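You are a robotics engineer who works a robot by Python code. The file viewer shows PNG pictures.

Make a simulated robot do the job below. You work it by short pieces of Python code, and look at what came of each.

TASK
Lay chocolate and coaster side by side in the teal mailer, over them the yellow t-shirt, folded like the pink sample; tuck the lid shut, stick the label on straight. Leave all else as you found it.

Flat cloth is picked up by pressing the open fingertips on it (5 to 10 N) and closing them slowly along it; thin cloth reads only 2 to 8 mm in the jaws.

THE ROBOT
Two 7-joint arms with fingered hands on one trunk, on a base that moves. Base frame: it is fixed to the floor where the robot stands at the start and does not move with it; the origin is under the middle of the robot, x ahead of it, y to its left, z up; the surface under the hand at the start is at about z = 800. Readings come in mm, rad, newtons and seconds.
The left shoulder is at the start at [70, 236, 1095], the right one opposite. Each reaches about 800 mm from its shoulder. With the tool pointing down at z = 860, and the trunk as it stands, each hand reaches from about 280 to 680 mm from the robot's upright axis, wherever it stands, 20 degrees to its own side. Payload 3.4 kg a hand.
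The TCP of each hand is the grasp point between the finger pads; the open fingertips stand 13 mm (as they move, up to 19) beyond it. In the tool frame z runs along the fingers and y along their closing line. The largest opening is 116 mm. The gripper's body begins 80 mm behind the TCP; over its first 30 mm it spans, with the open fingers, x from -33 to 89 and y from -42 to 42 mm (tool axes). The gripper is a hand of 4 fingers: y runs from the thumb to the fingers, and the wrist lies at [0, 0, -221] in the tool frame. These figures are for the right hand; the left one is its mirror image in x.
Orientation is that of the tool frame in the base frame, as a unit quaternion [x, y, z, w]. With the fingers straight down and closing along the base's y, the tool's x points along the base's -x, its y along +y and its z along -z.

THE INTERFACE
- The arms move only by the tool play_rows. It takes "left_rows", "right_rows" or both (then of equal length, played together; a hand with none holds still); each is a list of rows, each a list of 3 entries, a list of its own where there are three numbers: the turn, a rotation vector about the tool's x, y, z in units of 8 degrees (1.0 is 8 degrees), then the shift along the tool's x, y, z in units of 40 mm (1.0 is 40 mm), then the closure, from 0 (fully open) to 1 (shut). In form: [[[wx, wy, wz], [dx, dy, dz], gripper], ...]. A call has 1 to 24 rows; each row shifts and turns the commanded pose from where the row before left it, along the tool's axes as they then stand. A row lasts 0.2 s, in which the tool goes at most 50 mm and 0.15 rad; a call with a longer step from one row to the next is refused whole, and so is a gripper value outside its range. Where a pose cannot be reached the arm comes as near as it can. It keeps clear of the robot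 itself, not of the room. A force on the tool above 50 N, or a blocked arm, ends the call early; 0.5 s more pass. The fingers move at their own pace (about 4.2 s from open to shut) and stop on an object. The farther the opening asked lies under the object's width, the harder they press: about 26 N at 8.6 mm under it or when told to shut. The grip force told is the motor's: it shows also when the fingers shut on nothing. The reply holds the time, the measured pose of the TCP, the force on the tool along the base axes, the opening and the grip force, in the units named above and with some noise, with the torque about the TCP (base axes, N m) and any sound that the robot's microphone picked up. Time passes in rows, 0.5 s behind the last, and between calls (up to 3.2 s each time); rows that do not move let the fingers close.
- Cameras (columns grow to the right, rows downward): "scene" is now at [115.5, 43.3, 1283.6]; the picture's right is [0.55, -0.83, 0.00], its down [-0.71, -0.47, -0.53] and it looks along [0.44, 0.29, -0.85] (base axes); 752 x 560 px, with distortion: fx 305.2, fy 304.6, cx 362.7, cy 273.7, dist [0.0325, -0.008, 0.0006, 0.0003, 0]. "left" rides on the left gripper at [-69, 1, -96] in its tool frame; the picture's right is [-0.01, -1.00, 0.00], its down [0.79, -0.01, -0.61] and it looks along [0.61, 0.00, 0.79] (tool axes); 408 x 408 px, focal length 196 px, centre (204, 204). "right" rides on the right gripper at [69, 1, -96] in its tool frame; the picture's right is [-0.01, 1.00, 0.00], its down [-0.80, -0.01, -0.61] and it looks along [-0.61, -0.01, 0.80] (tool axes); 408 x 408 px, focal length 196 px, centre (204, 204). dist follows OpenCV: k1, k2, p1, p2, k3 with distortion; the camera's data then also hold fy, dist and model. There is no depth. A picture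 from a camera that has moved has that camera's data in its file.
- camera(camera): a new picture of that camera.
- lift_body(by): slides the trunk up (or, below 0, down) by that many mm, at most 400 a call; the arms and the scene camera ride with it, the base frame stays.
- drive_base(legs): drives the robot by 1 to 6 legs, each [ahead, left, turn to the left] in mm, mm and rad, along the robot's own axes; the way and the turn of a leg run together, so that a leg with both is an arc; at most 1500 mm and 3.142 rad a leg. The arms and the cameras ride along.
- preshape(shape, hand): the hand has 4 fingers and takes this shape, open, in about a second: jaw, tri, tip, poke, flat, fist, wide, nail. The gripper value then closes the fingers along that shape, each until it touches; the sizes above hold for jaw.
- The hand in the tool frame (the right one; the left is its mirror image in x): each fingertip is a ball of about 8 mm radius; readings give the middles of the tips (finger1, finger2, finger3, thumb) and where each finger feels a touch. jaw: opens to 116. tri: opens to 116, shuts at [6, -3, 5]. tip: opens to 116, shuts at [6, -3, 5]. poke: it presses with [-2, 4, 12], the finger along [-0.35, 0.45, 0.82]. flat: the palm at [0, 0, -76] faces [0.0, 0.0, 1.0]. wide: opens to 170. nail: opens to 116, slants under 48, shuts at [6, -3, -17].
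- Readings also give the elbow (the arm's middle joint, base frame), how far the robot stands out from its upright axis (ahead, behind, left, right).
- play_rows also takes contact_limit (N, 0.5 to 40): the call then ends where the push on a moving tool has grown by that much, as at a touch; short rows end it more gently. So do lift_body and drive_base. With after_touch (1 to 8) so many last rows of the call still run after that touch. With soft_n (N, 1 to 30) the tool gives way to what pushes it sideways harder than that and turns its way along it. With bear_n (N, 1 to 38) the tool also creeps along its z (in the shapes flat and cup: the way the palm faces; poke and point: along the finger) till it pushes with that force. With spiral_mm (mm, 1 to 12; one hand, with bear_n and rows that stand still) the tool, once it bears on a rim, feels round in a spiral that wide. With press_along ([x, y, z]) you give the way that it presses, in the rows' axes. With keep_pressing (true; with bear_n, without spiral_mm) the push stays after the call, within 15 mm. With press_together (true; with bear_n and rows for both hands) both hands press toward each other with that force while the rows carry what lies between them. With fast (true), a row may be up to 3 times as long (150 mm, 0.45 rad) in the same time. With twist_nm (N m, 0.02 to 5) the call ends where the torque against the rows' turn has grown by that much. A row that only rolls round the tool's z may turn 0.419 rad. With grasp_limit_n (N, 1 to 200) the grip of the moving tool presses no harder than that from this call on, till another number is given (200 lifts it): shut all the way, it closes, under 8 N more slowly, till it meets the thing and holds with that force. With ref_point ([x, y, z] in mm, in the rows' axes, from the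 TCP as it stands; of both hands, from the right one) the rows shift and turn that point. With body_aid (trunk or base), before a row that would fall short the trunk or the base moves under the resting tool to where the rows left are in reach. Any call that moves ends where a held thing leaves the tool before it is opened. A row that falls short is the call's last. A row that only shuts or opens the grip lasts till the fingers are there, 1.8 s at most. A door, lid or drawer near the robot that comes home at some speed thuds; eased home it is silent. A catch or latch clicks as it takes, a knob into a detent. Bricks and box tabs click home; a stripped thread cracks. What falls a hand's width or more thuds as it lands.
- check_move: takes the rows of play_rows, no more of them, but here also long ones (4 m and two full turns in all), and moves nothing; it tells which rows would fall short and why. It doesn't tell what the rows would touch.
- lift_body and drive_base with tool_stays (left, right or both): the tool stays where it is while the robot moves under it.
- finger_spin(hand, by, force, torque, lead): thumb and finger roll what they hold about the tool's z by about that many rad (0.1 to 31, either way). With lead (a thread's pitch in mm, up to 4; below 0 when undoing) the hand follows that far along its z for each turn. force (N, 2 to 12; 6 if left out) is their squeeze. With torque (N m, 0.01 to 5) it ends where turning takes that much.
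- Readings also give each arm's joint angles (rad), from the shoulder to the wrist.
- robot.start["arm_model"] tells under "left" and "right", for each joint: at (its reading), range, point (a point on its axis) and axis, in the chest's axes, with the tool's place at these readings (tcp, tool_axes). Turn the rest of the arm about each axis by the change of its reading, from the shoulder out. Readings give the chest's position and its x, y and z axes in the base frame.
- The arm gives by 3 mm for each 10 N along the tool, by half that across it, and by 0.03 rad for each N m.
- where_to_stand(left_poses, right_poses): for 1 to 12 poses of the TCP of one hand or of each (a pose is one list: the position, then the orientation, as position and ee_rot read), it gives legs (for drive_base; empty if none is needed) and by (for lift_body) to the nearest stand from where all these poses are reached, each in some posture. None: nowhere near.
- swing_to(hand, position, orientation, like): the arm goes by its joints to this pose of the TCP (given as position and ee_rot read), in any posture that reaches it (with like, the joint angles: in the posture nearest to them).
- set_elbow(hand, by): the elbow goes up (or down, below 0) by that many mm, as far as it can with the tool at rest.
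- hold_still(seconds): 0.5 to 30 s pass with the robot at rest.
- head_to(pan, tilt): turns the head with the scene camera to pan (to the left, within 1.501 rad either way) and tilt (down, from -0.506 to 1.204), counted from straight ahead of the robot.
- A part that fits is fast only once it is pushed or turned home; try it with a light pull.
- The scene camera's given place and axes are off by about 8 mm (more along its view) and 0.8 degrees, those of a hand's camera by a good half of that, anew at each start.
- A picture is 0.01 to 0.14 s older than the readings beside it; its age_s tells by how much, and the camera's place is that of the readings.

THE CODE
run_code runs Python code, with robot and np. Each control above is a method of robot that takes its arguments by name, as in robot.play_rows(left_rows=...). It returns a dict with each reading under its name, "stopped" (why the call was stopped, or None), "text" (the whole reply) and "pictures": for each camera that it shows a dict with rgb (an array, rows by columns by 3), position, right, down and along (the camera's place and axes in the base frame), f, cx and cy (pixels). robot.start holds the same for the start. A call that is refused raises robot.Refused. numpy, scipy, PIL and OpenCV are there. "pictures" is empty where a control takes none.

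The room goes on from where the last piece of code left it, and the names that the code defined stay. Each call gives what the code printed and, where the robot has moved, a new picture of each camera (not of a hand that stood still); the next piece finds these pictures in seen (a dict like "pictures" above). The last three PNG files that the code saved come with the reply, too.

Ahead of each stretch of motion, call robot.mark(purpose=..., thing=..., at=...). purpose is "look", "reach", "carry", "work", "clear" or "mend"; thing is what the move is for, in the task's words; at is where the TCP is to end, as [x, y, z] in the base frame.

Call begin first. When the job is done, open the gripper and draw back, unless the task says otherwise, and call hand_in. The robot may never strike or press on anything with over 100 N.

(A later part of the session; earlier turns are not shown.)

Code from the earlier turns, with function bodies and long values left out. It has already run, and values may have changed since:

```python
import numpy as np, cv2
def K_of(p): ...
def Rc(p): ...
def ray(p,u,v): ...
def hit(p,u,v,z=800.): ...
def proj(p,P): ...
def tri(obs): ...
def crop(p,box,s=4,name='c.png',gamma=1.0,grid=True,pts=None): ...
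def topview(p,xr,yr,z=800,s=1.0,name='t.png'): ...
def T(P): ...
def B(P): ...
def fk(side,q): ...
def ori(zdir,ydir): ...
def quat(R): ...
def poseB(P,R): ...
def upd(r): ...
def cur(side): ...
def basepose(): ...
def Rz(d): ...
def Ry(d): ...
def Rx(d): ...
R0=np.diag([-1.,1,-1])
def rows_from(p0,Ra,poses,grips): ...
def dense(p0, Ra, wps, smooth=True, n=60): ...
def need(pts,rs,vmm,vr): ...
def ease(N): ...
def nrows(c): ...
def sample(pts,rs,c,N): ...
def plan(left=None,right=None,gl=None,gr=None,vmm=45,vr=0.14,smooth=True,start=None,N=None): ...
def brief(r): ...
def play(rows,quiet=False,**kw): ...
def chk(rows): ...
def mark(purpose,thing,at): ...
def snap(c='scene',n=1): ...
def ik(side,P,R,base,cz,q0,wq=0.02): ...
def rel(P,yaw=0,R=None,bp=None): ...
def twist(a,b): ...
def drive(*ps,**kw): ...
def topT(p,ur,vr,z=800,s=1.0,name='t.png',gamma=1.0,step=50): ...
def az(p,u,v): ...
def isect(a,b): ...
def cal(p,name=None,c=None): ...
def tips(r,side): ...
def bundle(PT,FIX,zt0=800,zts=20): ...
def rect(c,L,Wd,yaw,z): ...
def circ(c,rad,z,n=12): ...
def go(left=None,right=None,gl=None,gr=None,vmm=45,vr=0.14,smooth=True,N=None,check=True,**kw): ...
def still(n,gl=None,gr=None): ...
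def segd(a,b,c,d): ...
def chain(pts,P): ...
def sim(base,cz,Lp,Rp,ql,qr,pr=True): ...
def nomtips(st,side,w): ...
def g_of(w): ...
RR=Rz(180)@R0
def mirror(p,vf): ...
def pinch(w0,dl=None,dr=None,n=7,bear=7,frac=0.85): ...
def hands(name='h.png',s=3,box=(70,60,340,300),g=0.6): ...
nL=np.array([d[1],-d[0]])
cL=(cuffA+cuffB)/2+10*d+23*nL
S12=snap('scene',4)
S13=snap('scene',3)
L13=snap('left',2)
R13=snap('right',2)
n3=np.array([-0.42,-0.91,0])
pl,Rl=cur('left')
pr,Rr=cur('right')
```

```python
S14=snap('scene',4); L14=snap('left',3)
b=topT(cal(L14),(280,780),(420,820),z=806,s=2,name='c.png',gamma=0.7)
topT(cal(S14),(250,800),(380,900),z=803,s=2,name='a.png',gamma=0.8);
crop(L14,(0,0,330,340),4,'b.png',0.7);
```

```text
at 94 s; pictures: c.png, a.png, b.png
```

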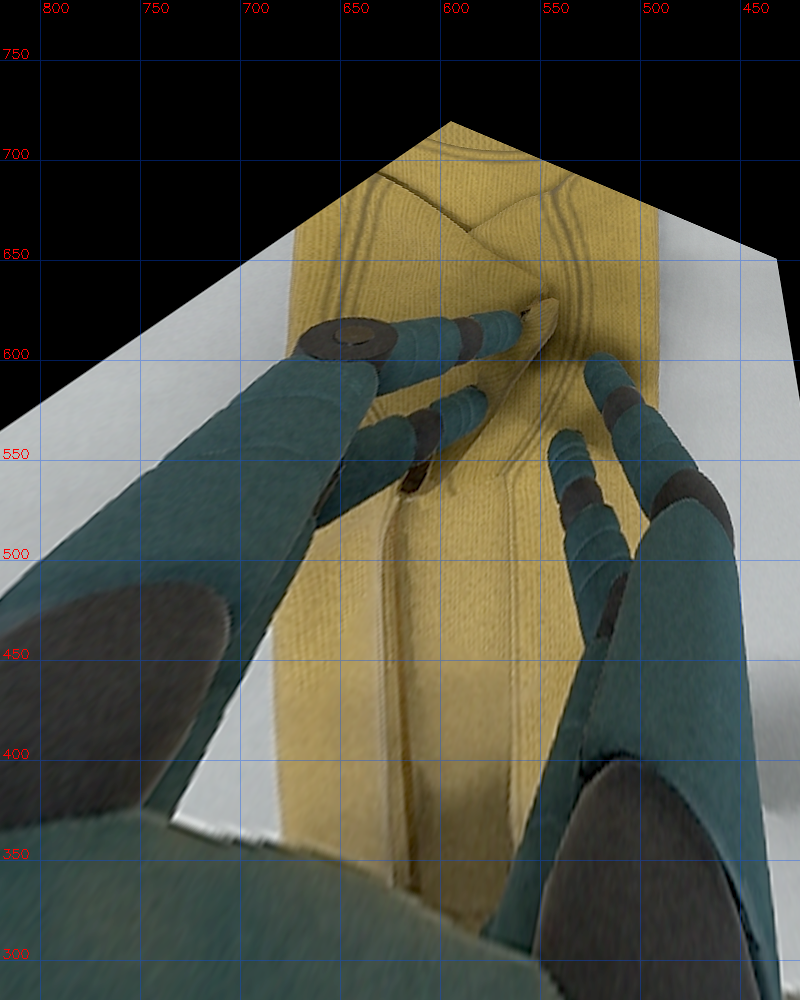

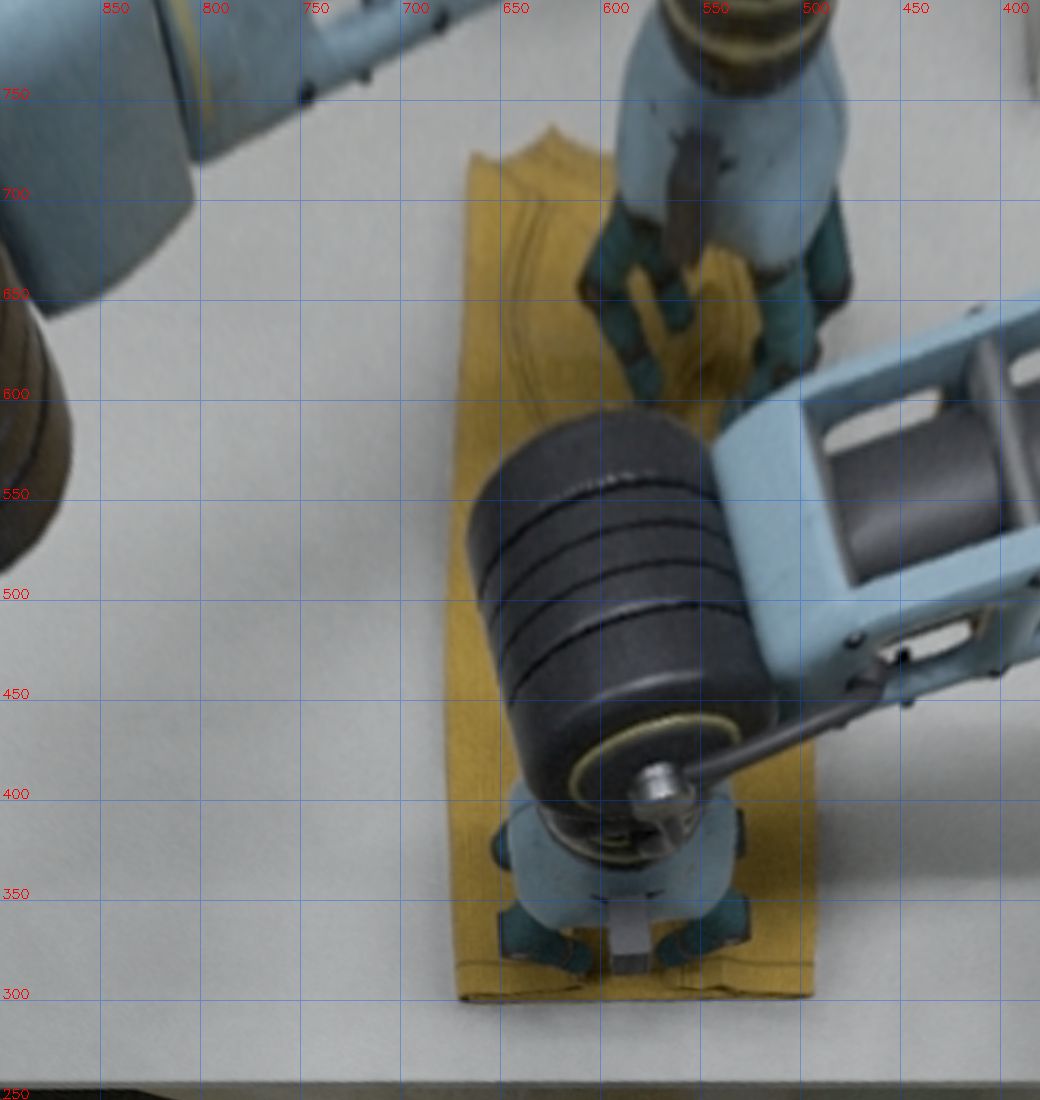

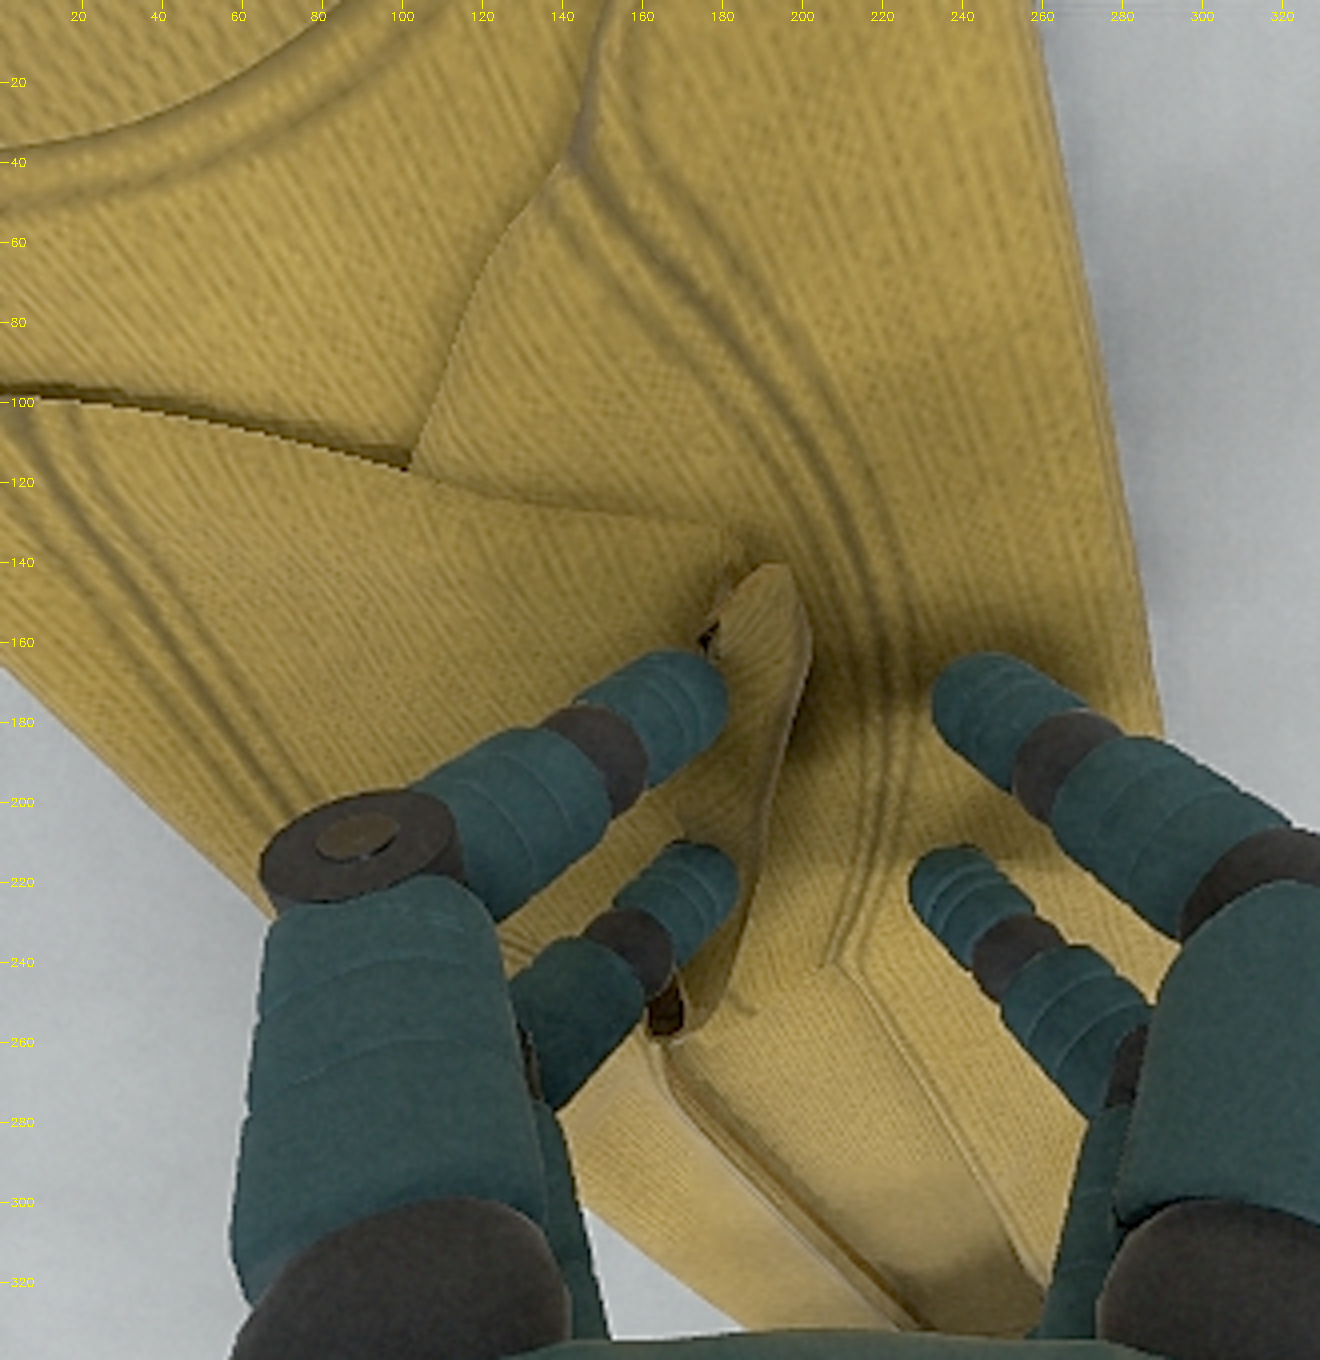

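```python
pl,Rl=cur('left'); pr,Rr=cur('right')
r=go(left=[(pl+14*n3+[0,0,1],Rl),(pl+28*n3+[0,0,7],Rl),(pl+32*n3+[0,0,30],Rl)],right=[([337,570,860],Rr),([345,540,880],Rr)],vmm=12,quiet=True)
crop(snap('left',3),(0,0,330,340),3,'b.png',0.7)
mark("reach","yellow t-shirt",[560,700,900])
r=go(left=[([590,560,895],Rz(-15)@R0),([570,740,905],R0)],right=[([400,450,905],RR),([570,420,905],RR)],vmm=45)
S15=snap('scene',4)
topT(cal(S15),(250,800),(380,800),z=805,s=2,name='a.png',gamma=0.8);
```

```text
7 rows: every row is in reach
left fingertips at the last pose, as now bent (base frame): [[392.0, 709.0, 855.0], [354.0, 712.0, 855.0], [351.0, 666.0, 855.0], [389.0, 663.0, 856.0]]
right fingertips at the last pose, as now bent (base frame): [[166.0, 612.0, 876.0], [132.0, 597.0, 875.0], [113.0, 639.0, 875.0], [148.0, 654.0, 875.0]]
8 rows: every row is in reach
left fingertips at the last pose, as now bent (base frame): [[294.0, 919.0, 900.0], [258.0, 906.0, 900.0], [274.0, 863.0, 900.0], [310.0, 876.0, 901.0]]
right fingertips at the last pose, as now bent (base frame): [[419.0, 576.0, 903.0], [383.0, 563.0, 902.0], [367.0, 606.0, 901.0], [403.0, 619.0, 902.0]]
t 98.3 stopped None base [ 47.82 604.53  -0.01] chest z 1096.1
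  left [570.86 740.84 904.8 ] z [ 0. -0. -1.] y [ 0.  1. -0.] F [ 0.34 -0.23 -0.4 ] w 30.4 gf 0.0 q [1.785, 0.6, -1.765, 1.531, -1.395, 1.501, -0.654] elb [ 360.  965. 1142.]
  right [571.1 421.3 906.1] z [-0.   -0.01 -1.  ] y [ 0.   -1.    0.01] F [-0.63  0.02  0.4 ] w 29.8 gf 0.0 q [1.695, 0.668, -1.639, 1.527, -1.478, 1.587, -0.73] elb [ 345.  215. 1123.]
   > left joints allow a turn about the tool's z of: [2.269, -3.665]
   > right joints allow a turn about the tool's z of: [3.665, -2.269]
at 98 s; pictures: scene, right, left, b.png, a.png
```

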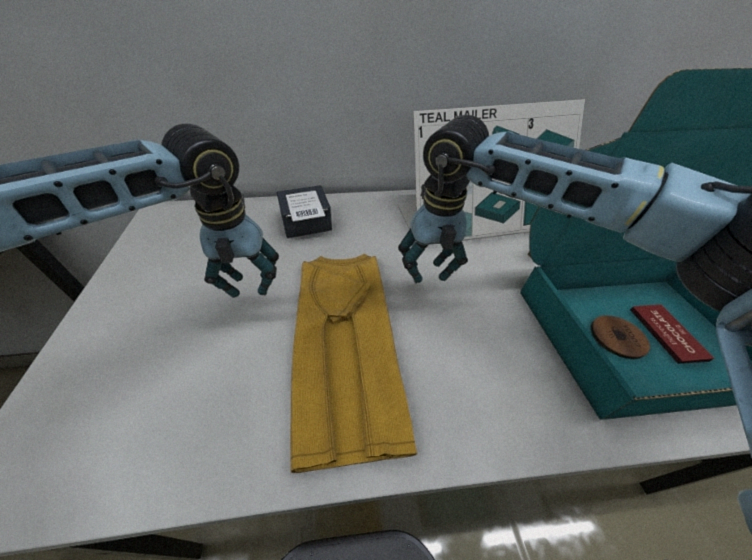

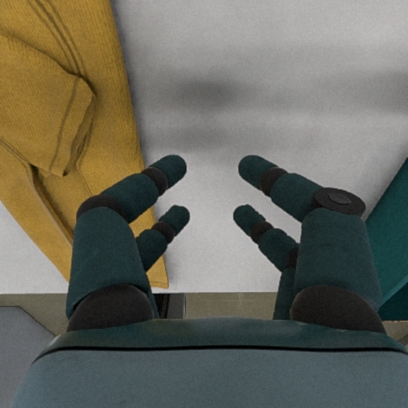

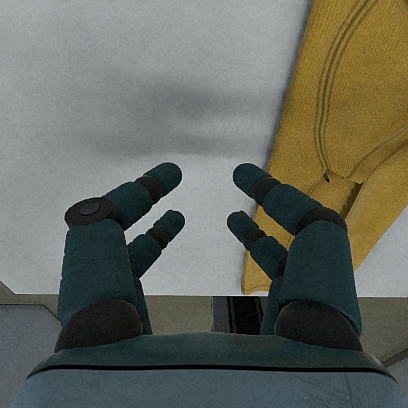

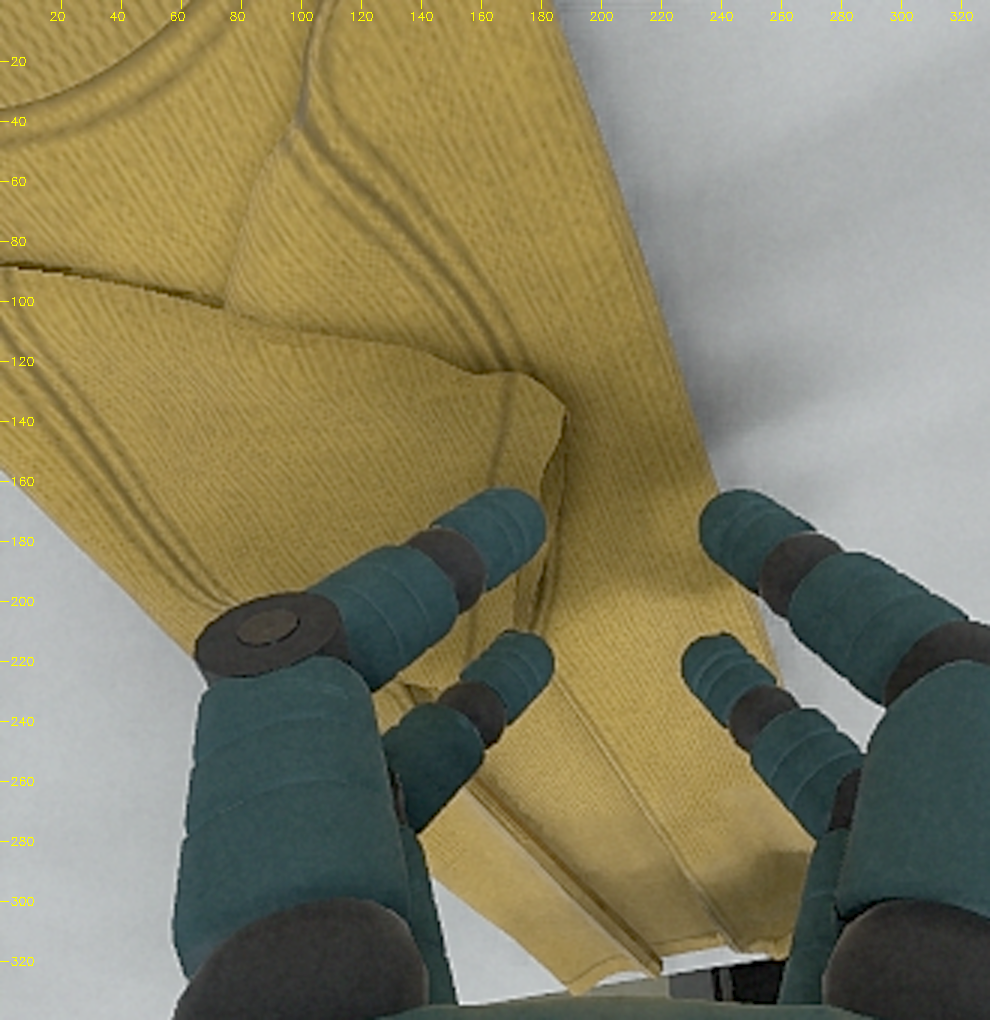

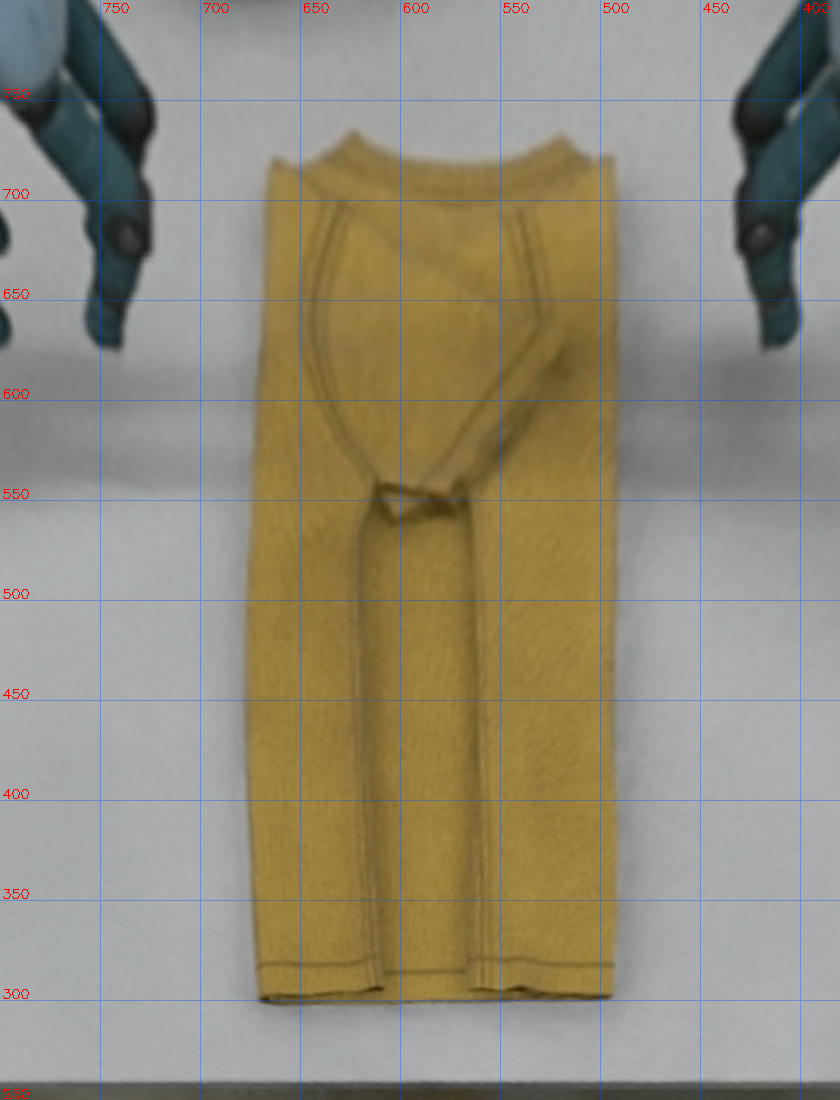

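```python
mark("reach","yellow t-shirt",[703,515,817])
r=drive([140,580,0])
RLq=Rx(-3)@Rz(90)@R0; RRq=Rx(3)@Rz(-90)@RR
print(RLq[:,2],RRq[:,2])
rows=plan(left=[([690,690,885],Rz(70)@R0),([702,646,850],RLq)],right=[([690,475,885],Rz(-70)@RR),([702,514,850],RRq)],gl=g_of(28),gr=g_of(28),vr=0.148)
c=chk(rows)
```

```text
t 100.2 stopped None base [141.98 578.77   0.  ] chest z 1096.1
  left [663.04 722.82 905.6 ] z [ 0. -0. -1.] y [-0.01  1.   -0.  ] F [ 0.15 -0.48 -0.3 ] w 30.4 gf 0.0 q [1.785, 0.6, -1.765, 1.531, -1.395, 1.503, -0.654] elb [ 450.  945. 1142.]
  right [667.51 403.77 906.4 ] z [-0.   -0.01 -1.  ] y [ 0.01 -1.    0.01] F [-0.26 -0.12  0.2 ] w 29.8 gf 0.1 q [1.695, 0.67, -1.639, 1.529, -1.48, 1.585, -0.728] elb [ 444.  194. 1123.]
[ 0.   -0.05 -1.  ] [ 0.    0.05 -1.  ]
13 rows: every row is in reach
left fingertips at the last pose, as now bent (base frame): [[412.0, 856.0, 844.0], [425.0, 821.0, 846.0], [469.0, 837.0, 846.0], [456.0, 872.0, 845.0]]
right fingertips at the last pose, as now bent (base frame): [[470.0, 697.0, 845.0], [457.0, 733.0, 846.0], [500.0, 749.0, 847.0], [513.0, 713.0, 845.0]]
at 100 s; pictures: scene, right, left
```

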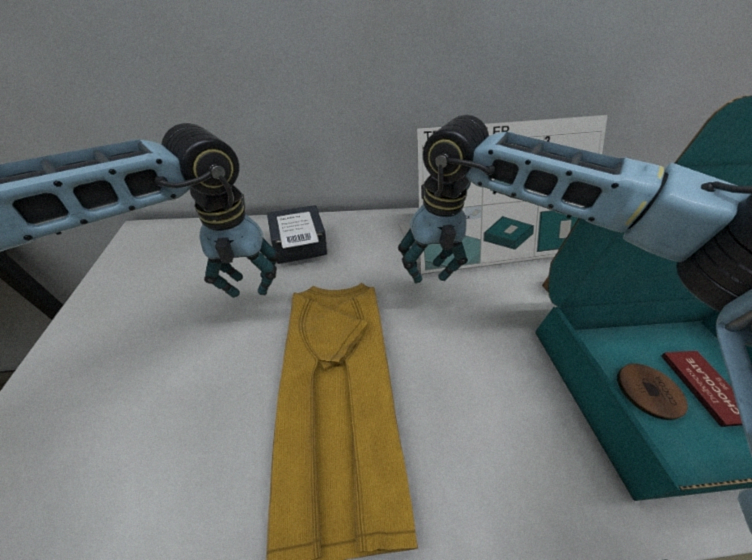

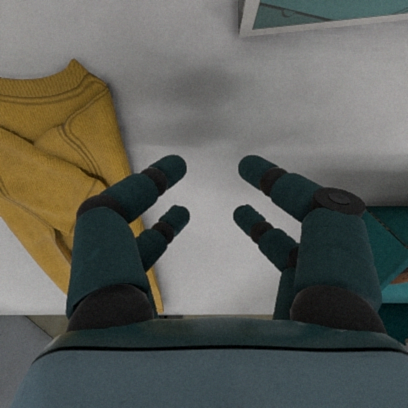

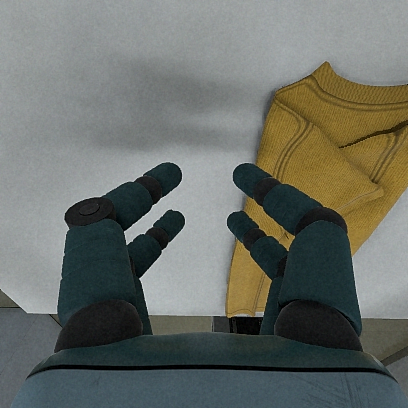

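```python
L15=snap('left',3); R15=snap('right',3); S16=snap('scene',3)
a=topT(cal(L15),(600,770),(470,700),z=804,s=3,name='a.png',gamma=0.7,step=20)
b=topT(cal(R15),(600,770),(470,700),z=804,s=3,name='b.png',gamma=0.7,step=20)
c_=topT(cal(S16),(600,770),(470,700),z=804,s=3,name='c.png',gamma=0.7,step=20)
```

```text
at 100 s; pictures: a.png, b.png, c.png
```

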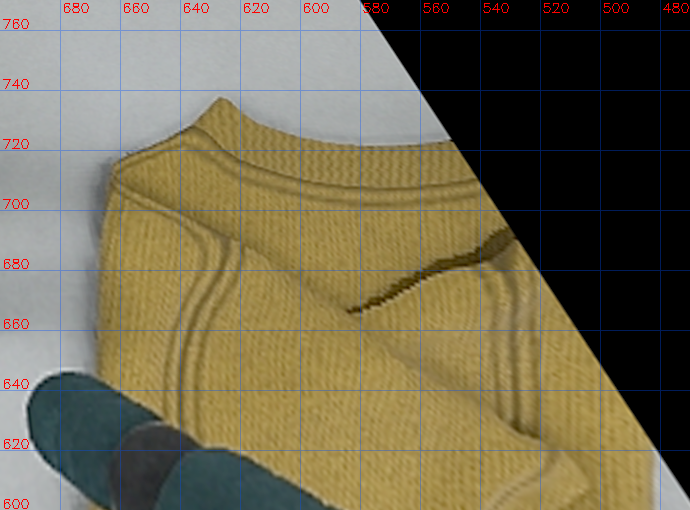

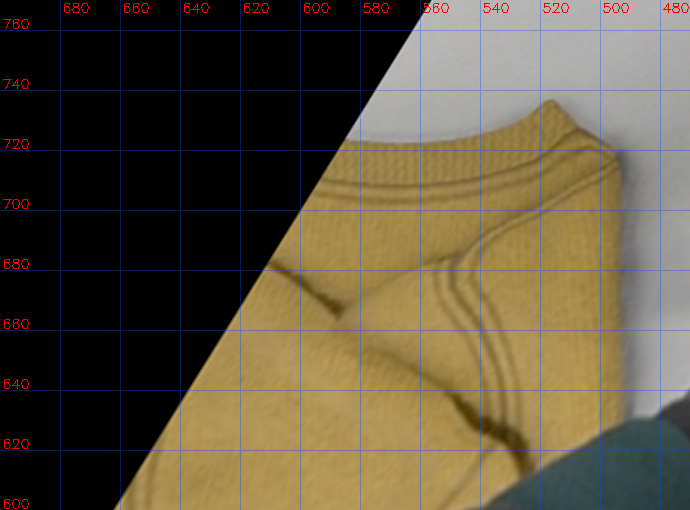

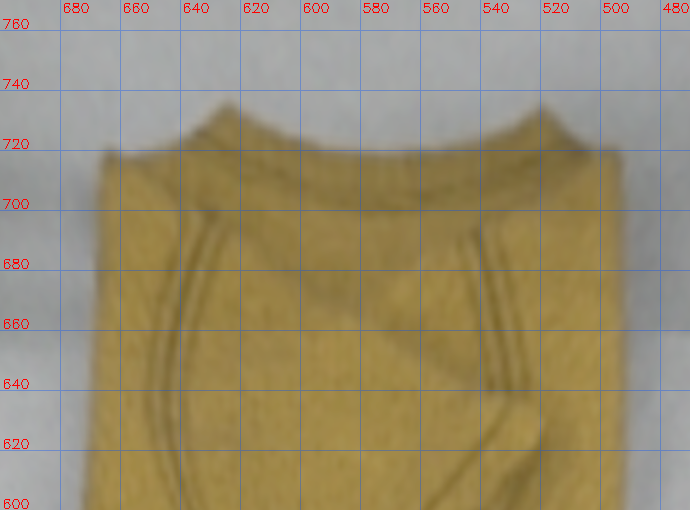

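```python
r=go(left=[([690,690,885],Rz(70)@R0),([706,643,850],RLq),([706,643,822],RLq)],right=[([690,475,885],Rz(-70)@RR),([706,514,850],RRq),([706,514,822],RRq)],gl=g_of(30),gr=g_of(30),vr=0.148,quiet=True)
print(r['stopped'])
r=play(still(6,g_of(30),g_of(30)),bear_n=7)
hands(box=(70,30,340,300))
```

```text
14 rows: every row is in reach
left fingertips at the last pose, as now bent (base frame): [[417.0, 855.0, 816.0], [430.0, 819.0, 818.0], [473.0, 835.0, 818.0], [460.0, 871.0, 817.0]]
right fingertips at the last pose, as now bent (base frame): [[473.0, 699.0, 817.0], [461.0, 734.0, 818.0], [504.0, 750.0, 818.0], [517.0, 714.0, 816.0]]
None
t 104.9 stopped None base [141.98 578.77   0.  ] chest z 1095.2
  left [705.55 642.94 817.7 ] z [-0.   -0.05 -1.  ] y [-1. -0.  0.] F [ 0.09 -0.03  6.3 ] w 30.4 gf 0.0 q [1.627, 0.26, -1.859, 1.127, -1.365, 1.309, 0.831] elb [ 484.  857. 1102.]
  right [705.84 514.43 818.3 ] z [ 0.    0.06 -1.  ] y [-1. -0. -0.] F [-0.35 -0.09  4.4 ] w 29.2 gf 0.2 q [1.527, 0.276, -1.684, 1.127, -1.522, 1.396, 0.845] elb [ 484.  295. 1080.]
   > left_mean force: [-0.06, -0.16, 3.54]
   > right_mean force: [-0.28, -0.14, 1.96]
   > left joints allow a turn about the tool's z of: [3.84, -2.269]
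   > right joints allow a turn about the tool's z of: [2.094, -3.84]
at 105 s; pictures: scene, right, left, h.png
```

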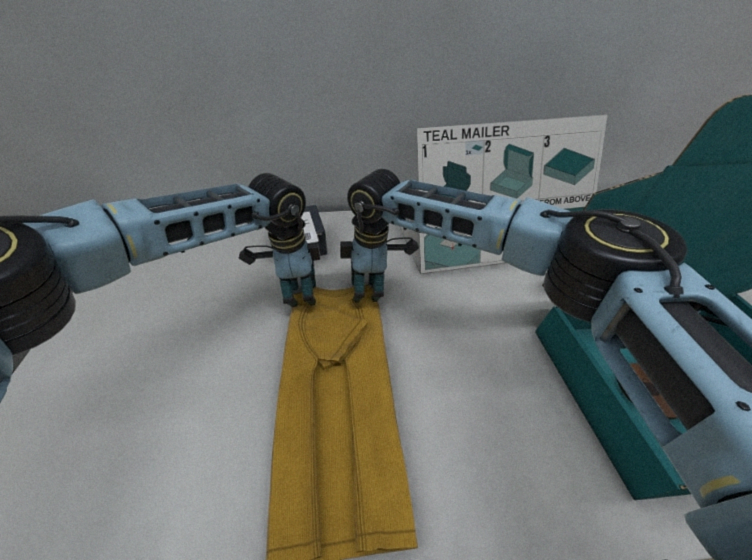

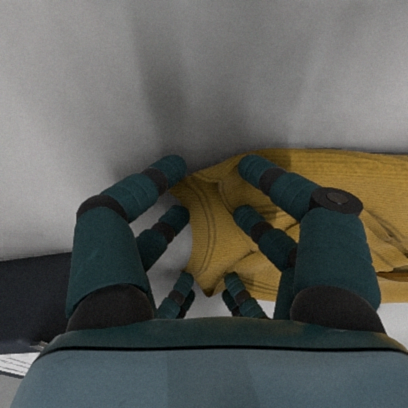

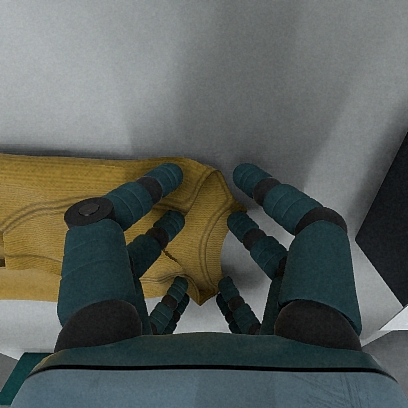

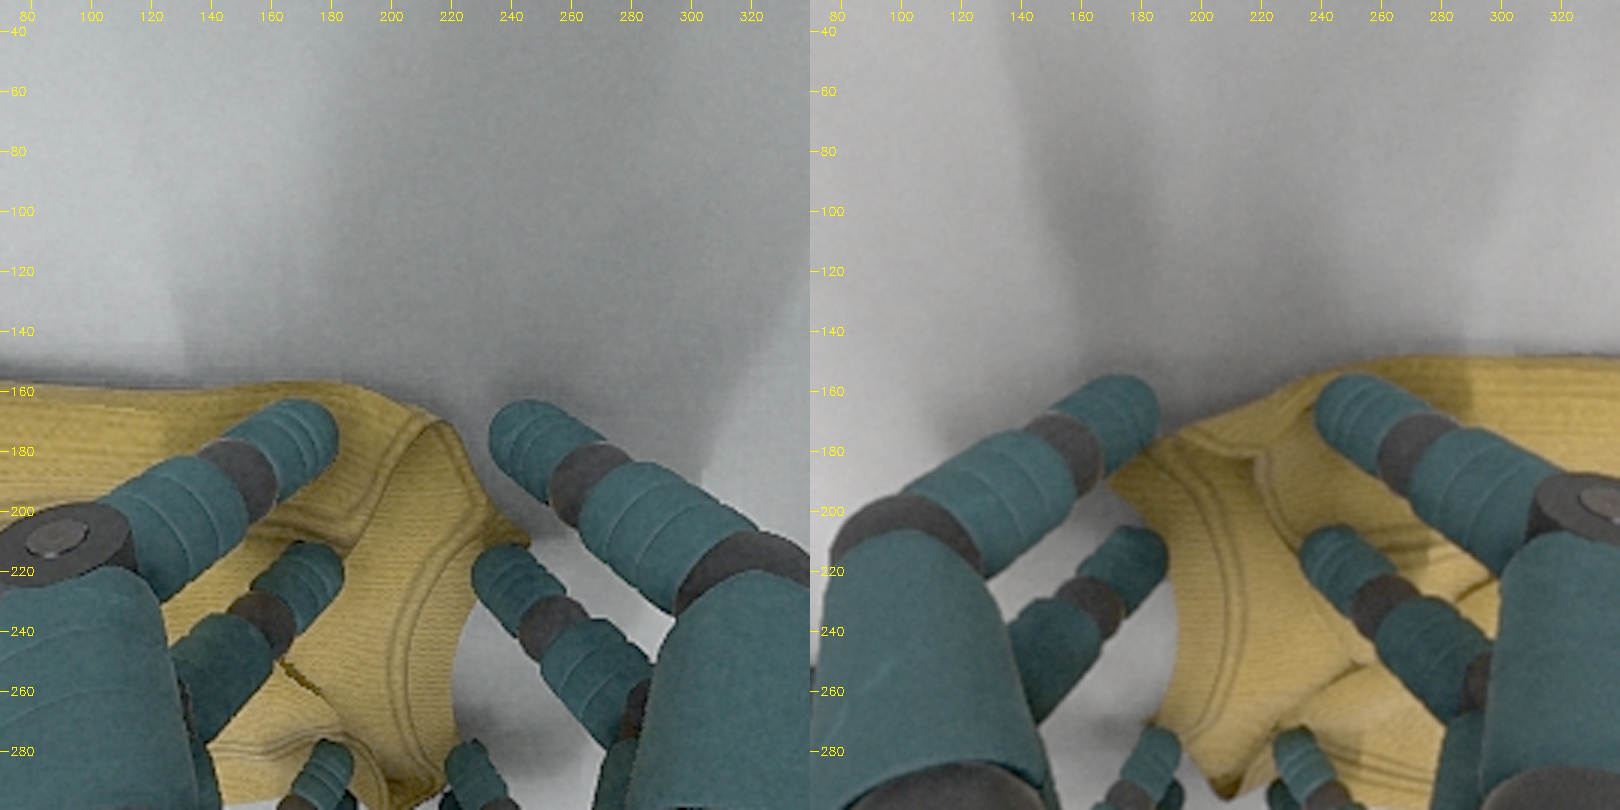

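```python
def pinch2(w0,dl,dr,pre=4,n=7,bear=8,frac=0.85):
    gs=list(np.linspace(g_of(w0),1,n+1)[1:]); o={}
    for sd,s in (('left',dl),('right',dr)):
        if s is None: continue
        o[sd+'_rows']=[[[0,0,0],[0,0,0],float(g_of(w0))]]*pre+[[[0,0,0],[0,float(s*frac*w0/2/n/40),0],float(g)] for g in gs]+[[[0,0,0],[0,0,0],1.0]]*2
    return play(o,bear_n=bear)
mark("work","yellow t-shirt",[694,515,814])
r=pinch2(30,+1,+1)
hands(box=(70,30,340,330))
```

```text
t 107.7 stopped None base [142.08 578.74   0.  ] chest z 1095.2
  left [694.17 642.38 813.8 ] z [ 0.   -0.05 -1.  ] y [-1.  0. -0.] F [1.2  0.09 7.8 ] w 12.5 gf 26.9 q [1.634, 0.29, -1.869, 1.206, -1.382, 1.29, 0.881] elb [ 483.  865. 1104.]
  right [694.21 514.93 813.2 ] z [ 0.01  0.06 -1.  ] y [-1.   -0.   -0.01] F [ 1.7 -0.3  7.4] w 15.1 gf 26.2 q [1.522, 0.311, -1.693, 1.208, -1.538, 1.381, 0.894] elb [ 482.  285. 1079.]
   > left_mean force: [1.57, 0.28, 6.36]
   > right_mean force: [1.84, 0.43, 7.69]
   > left joints allow a turn about the tool's z of: [3.84, -2.094]
   > right joints allow a turn about the tool's z of: [2.094, -3.84]
at 108 s; pictures: scene, right, left, h.png
```

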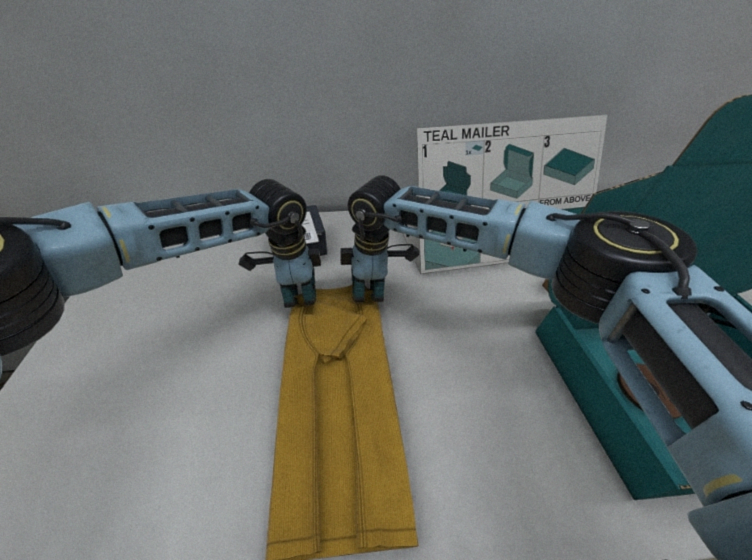

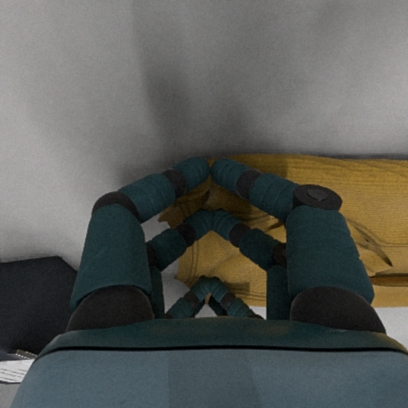

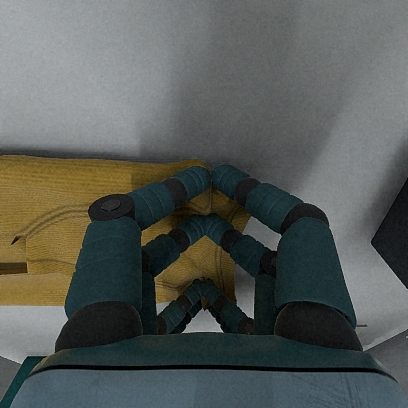

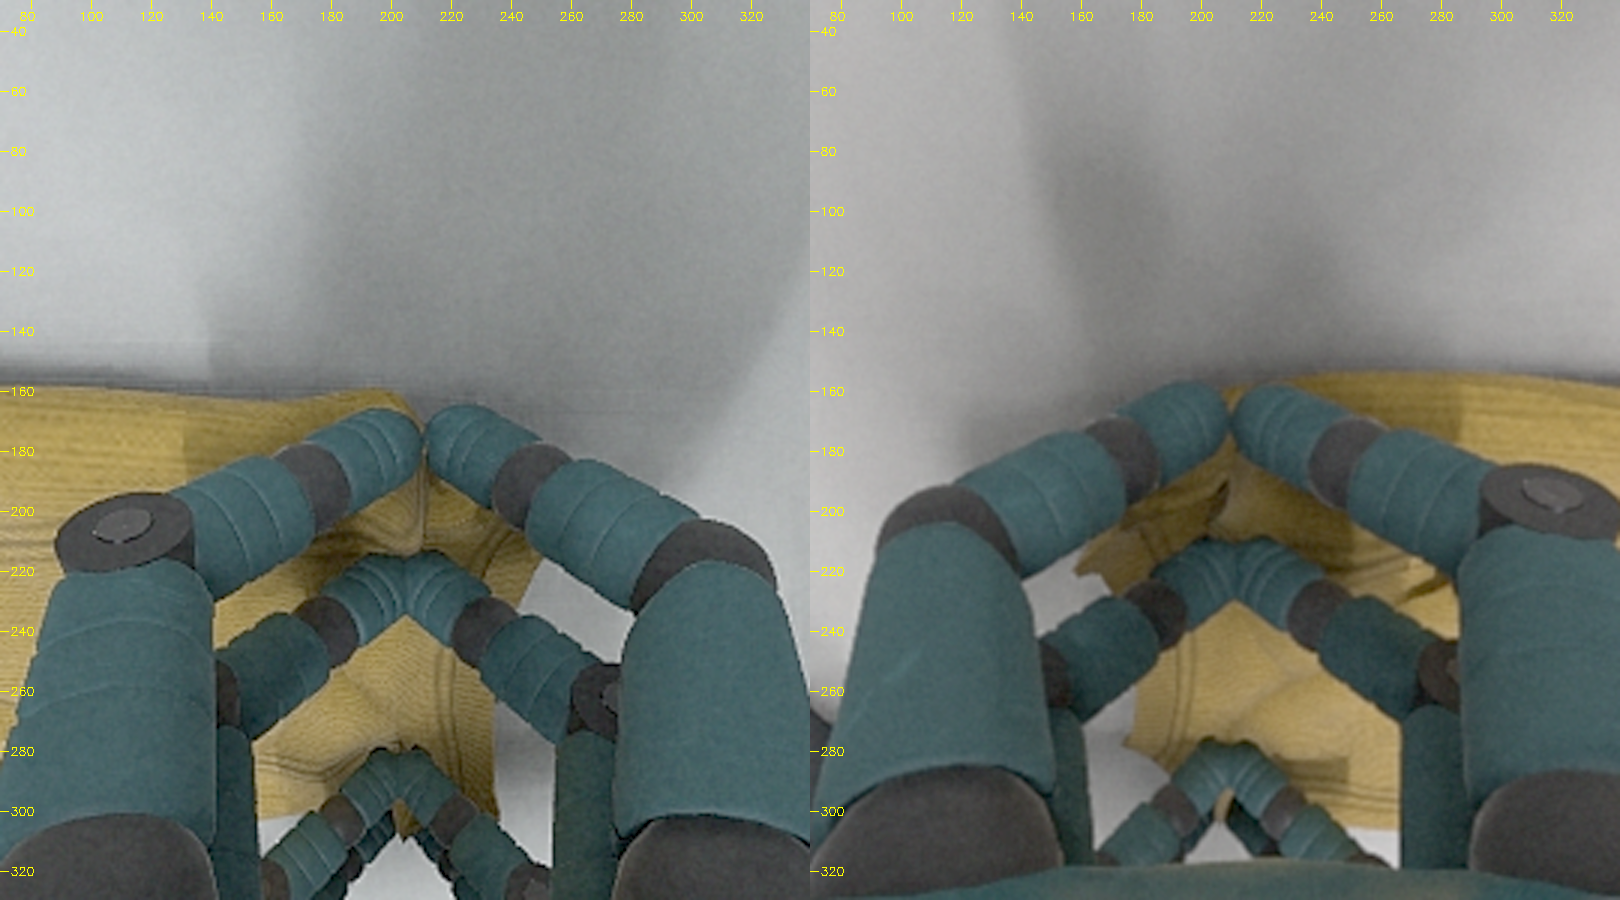

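```python
mark("work","yellow t-shirt",[320,515,825])
pl,Rl=cur('left'); pr,Rr=cur('right')
r=go(left=[([690,642,840],RLq),([668,642,875],RLq)],right=[([690,515,840],RRq),([668,515,875],RRq)],vmm=18)
hands(box=(70,30,340,330))
crop(snap('scene',3),(220,220,460,420),5,'a.png',0.7);
```

```text
5 rows: every row is in reach
left fingertips at the last pose, as now bent (base frame): [[398.0, 847.0, 871.0], [411.0, 812.0, 872.0], [419.0, 815.0, 872.0], [412.0, 852.0, 869.0]]
right fingertips at the last pose, as now bent (base frame): [[453.0, 692.0, 872.0], [441.0, 728.0, 873.0], [450.0, 731.0, 873.0], [467.0, 697.0, 870.0]]
t 109.4 stopped None base [141.98 578.77   0.  ] chest z 1095.1
  left [667.99 642.62 871.6 ] z [-0.   -0.05 -1.  ] y [-1.  0.  0.] F [ 0.21 -0.61 -0.8 ] w 12.4 gf 26.2 q [1.749, 0.38, -1.822, 1.401, -1.347, 1.374, 0.979] elb [ 475.  889. 1135.]
  right [667.64 514.99 871.6 ] z [-0.01  0.05 -1.  ] y [-1.    0.01  0.01] F [ 0.29  0.21 -0.2 ] w 14.3 gf 25.7 q [1.62, 0.391, -1.642, 1.391, -1.484, 1.484, 1.002] elb [ 476.  263. 1106.]
   > left joints allow a turn about the tool's z of: [3.84, -2.094]
   > right joints allow a turn about the tool's z of: [1.92, -3.84]
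at 109 s; pictures: scene, right, left, h.png, a.png
```

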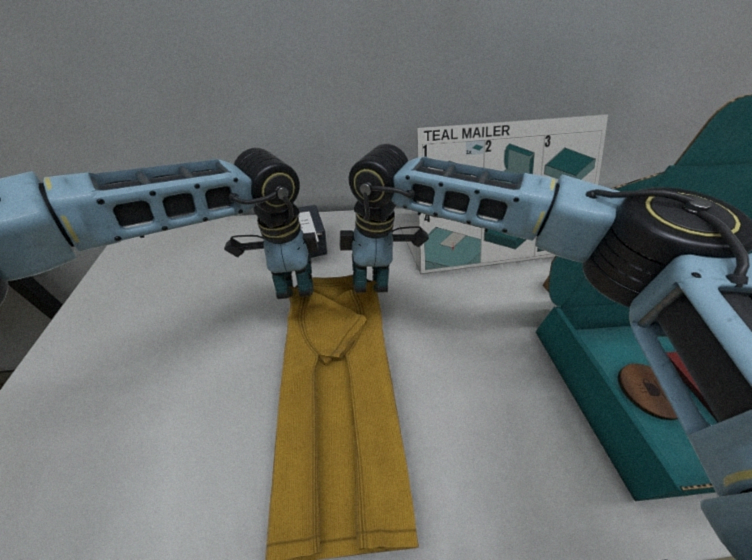

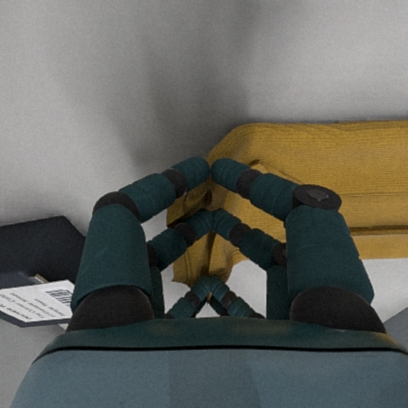

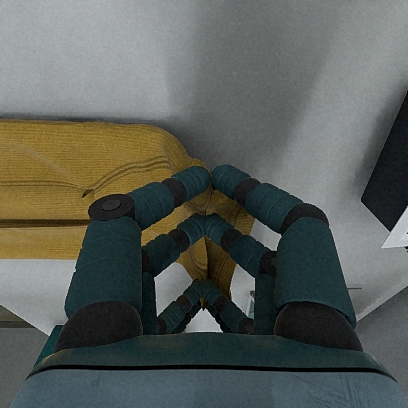

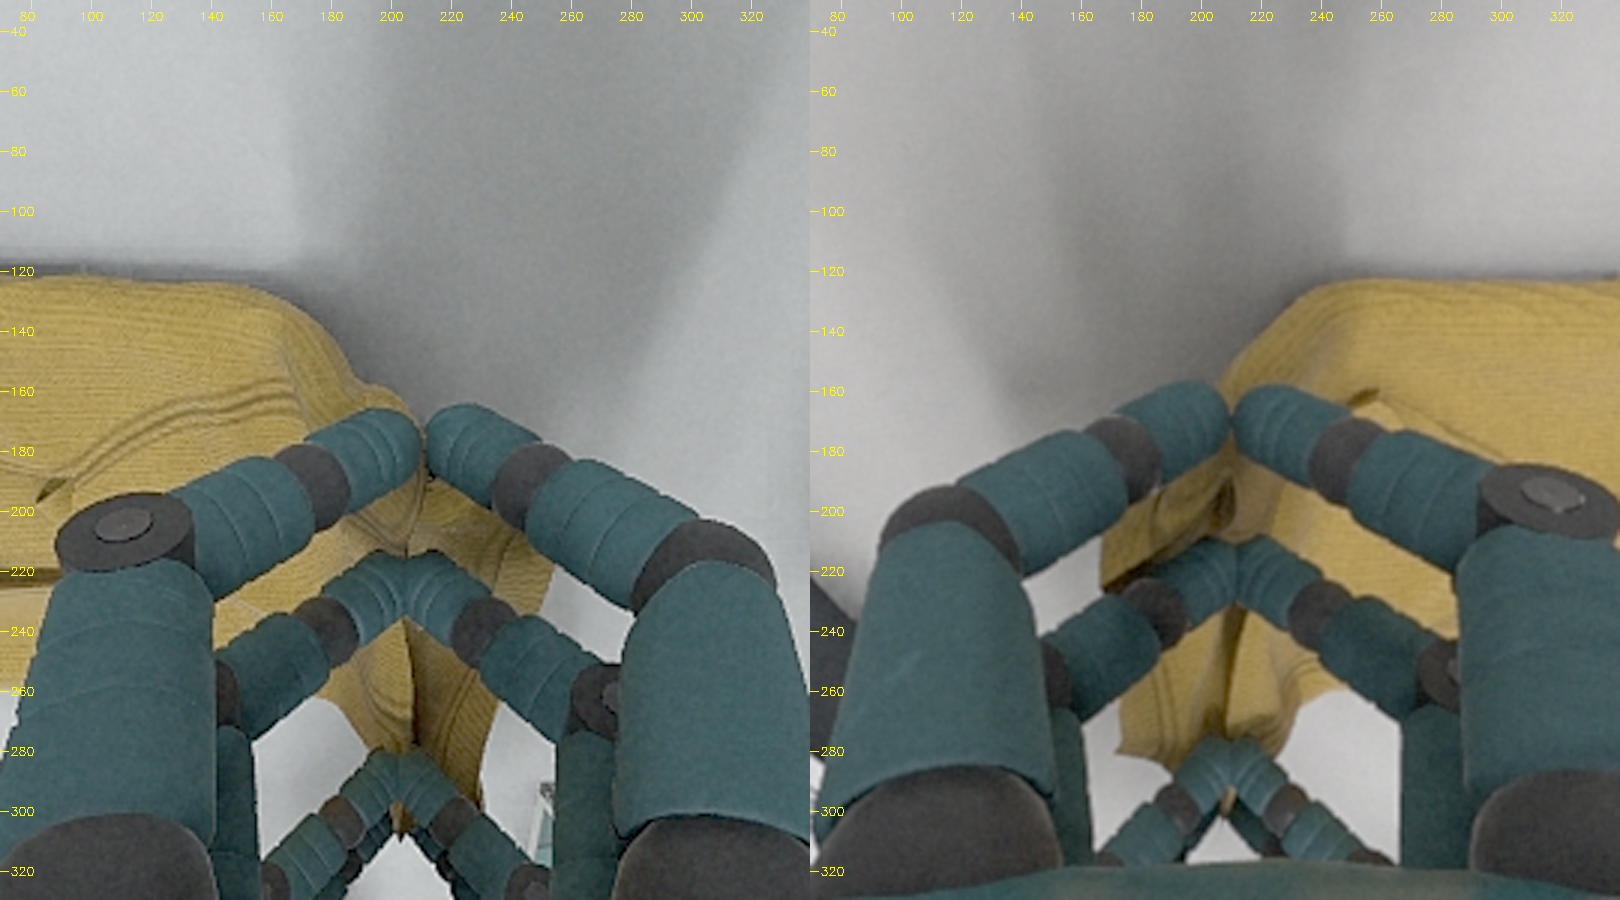

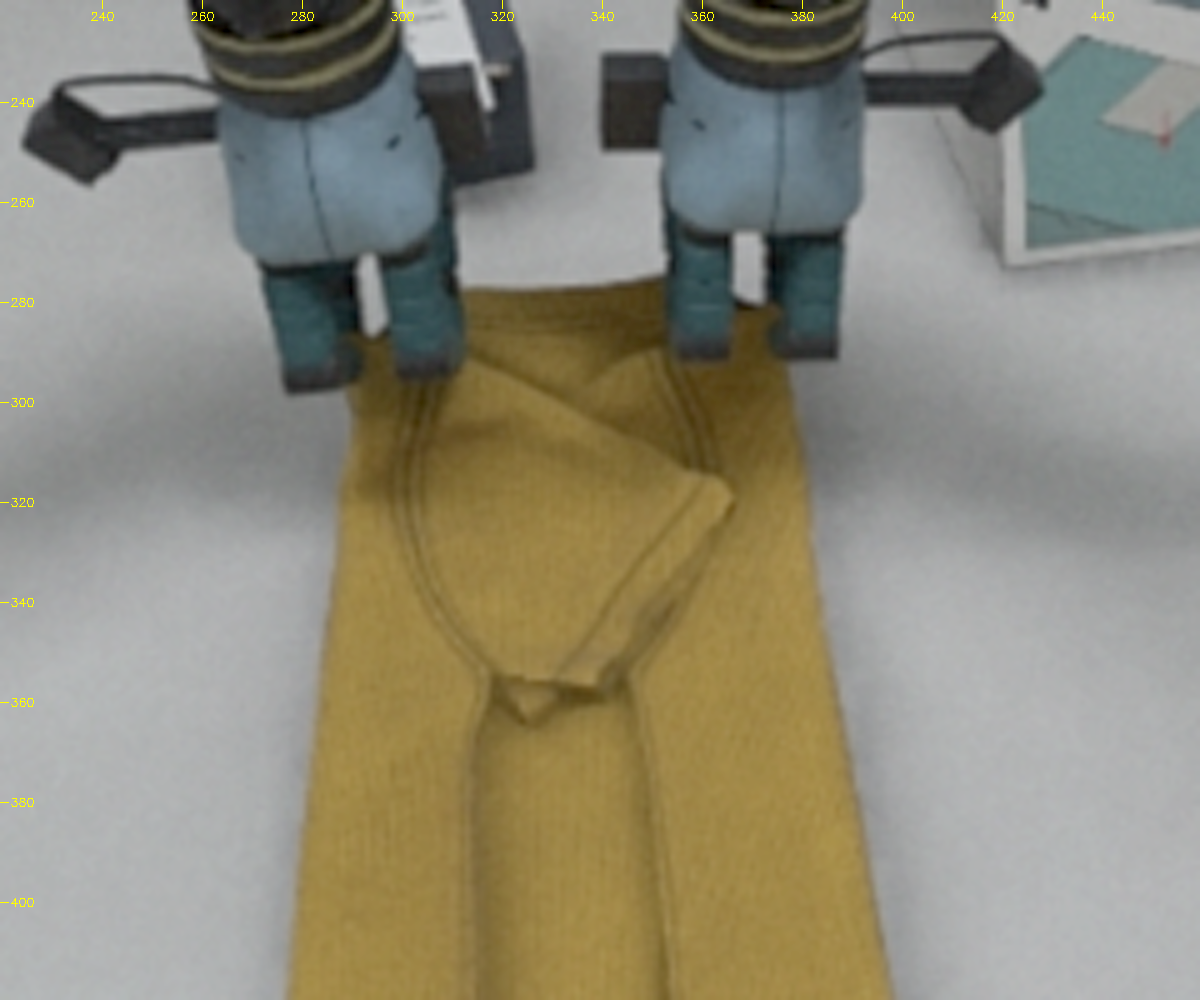

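```python
r=go(left=[([632,642,915],RLq),([590,642,946],Ry(-5)@RLq)],right=[([632,515,915],RRq),([590,515,946],Ry(-5)@RRq)],vmm=22,quiet=True)
b=basepose()
r=drive([b[0]-160,b[1]+2,b[2]])
hands(box=(30,30,380,330),s=2)
crop(snap('scene',3),(220,220,460,480),4,'a.png',0.7);
```

```text
6 rows: every row is in reach
left fingertips at the last pose, as now bent (base frame): [[324.0, 820.0, 944.0], [338.0, 784.0, 946.0], [346.0, 788.0, 947.0], [339.0, 825.0, 944.0]]
right fingertips at the last pose, as now bent (base frame): [[379.0, 665.0, 944.0], [368.0, 701.0, 947.0], [377.0, 705.0, 948.0], [394.0, 671.0, 945.0]]
t 113.5 stopped None base [-17.07 581.05   0.  ] chest z 1095.1
  left [432.17 645.31 945.8 ] z [ 0.09 -0.05 -0.99] y [-1.   -0.   -0.09] F [ 0.03  0.09 -0.3 ] w 12.4 gf 25.9 q [1.934, 0.55, -1.749, 1.84, -1.337, 1.429, 1.257] elb [ 287.  936. 1178.]
  right [432.5  518.38 945.8 ] z [ 0.09  0.05 -0.99] y [-1.   -0.01 -0.09] F [ 0.06 -0.13  0.2 ] w 14.3 gf 25.9 q [1.765, 0.557, -1.562, 1.84, -1.456, 1.562, 1.281] elb [ 299.  225. 1143.]
at 114 s; pictures: scene, right, left, h.png, a.png
```

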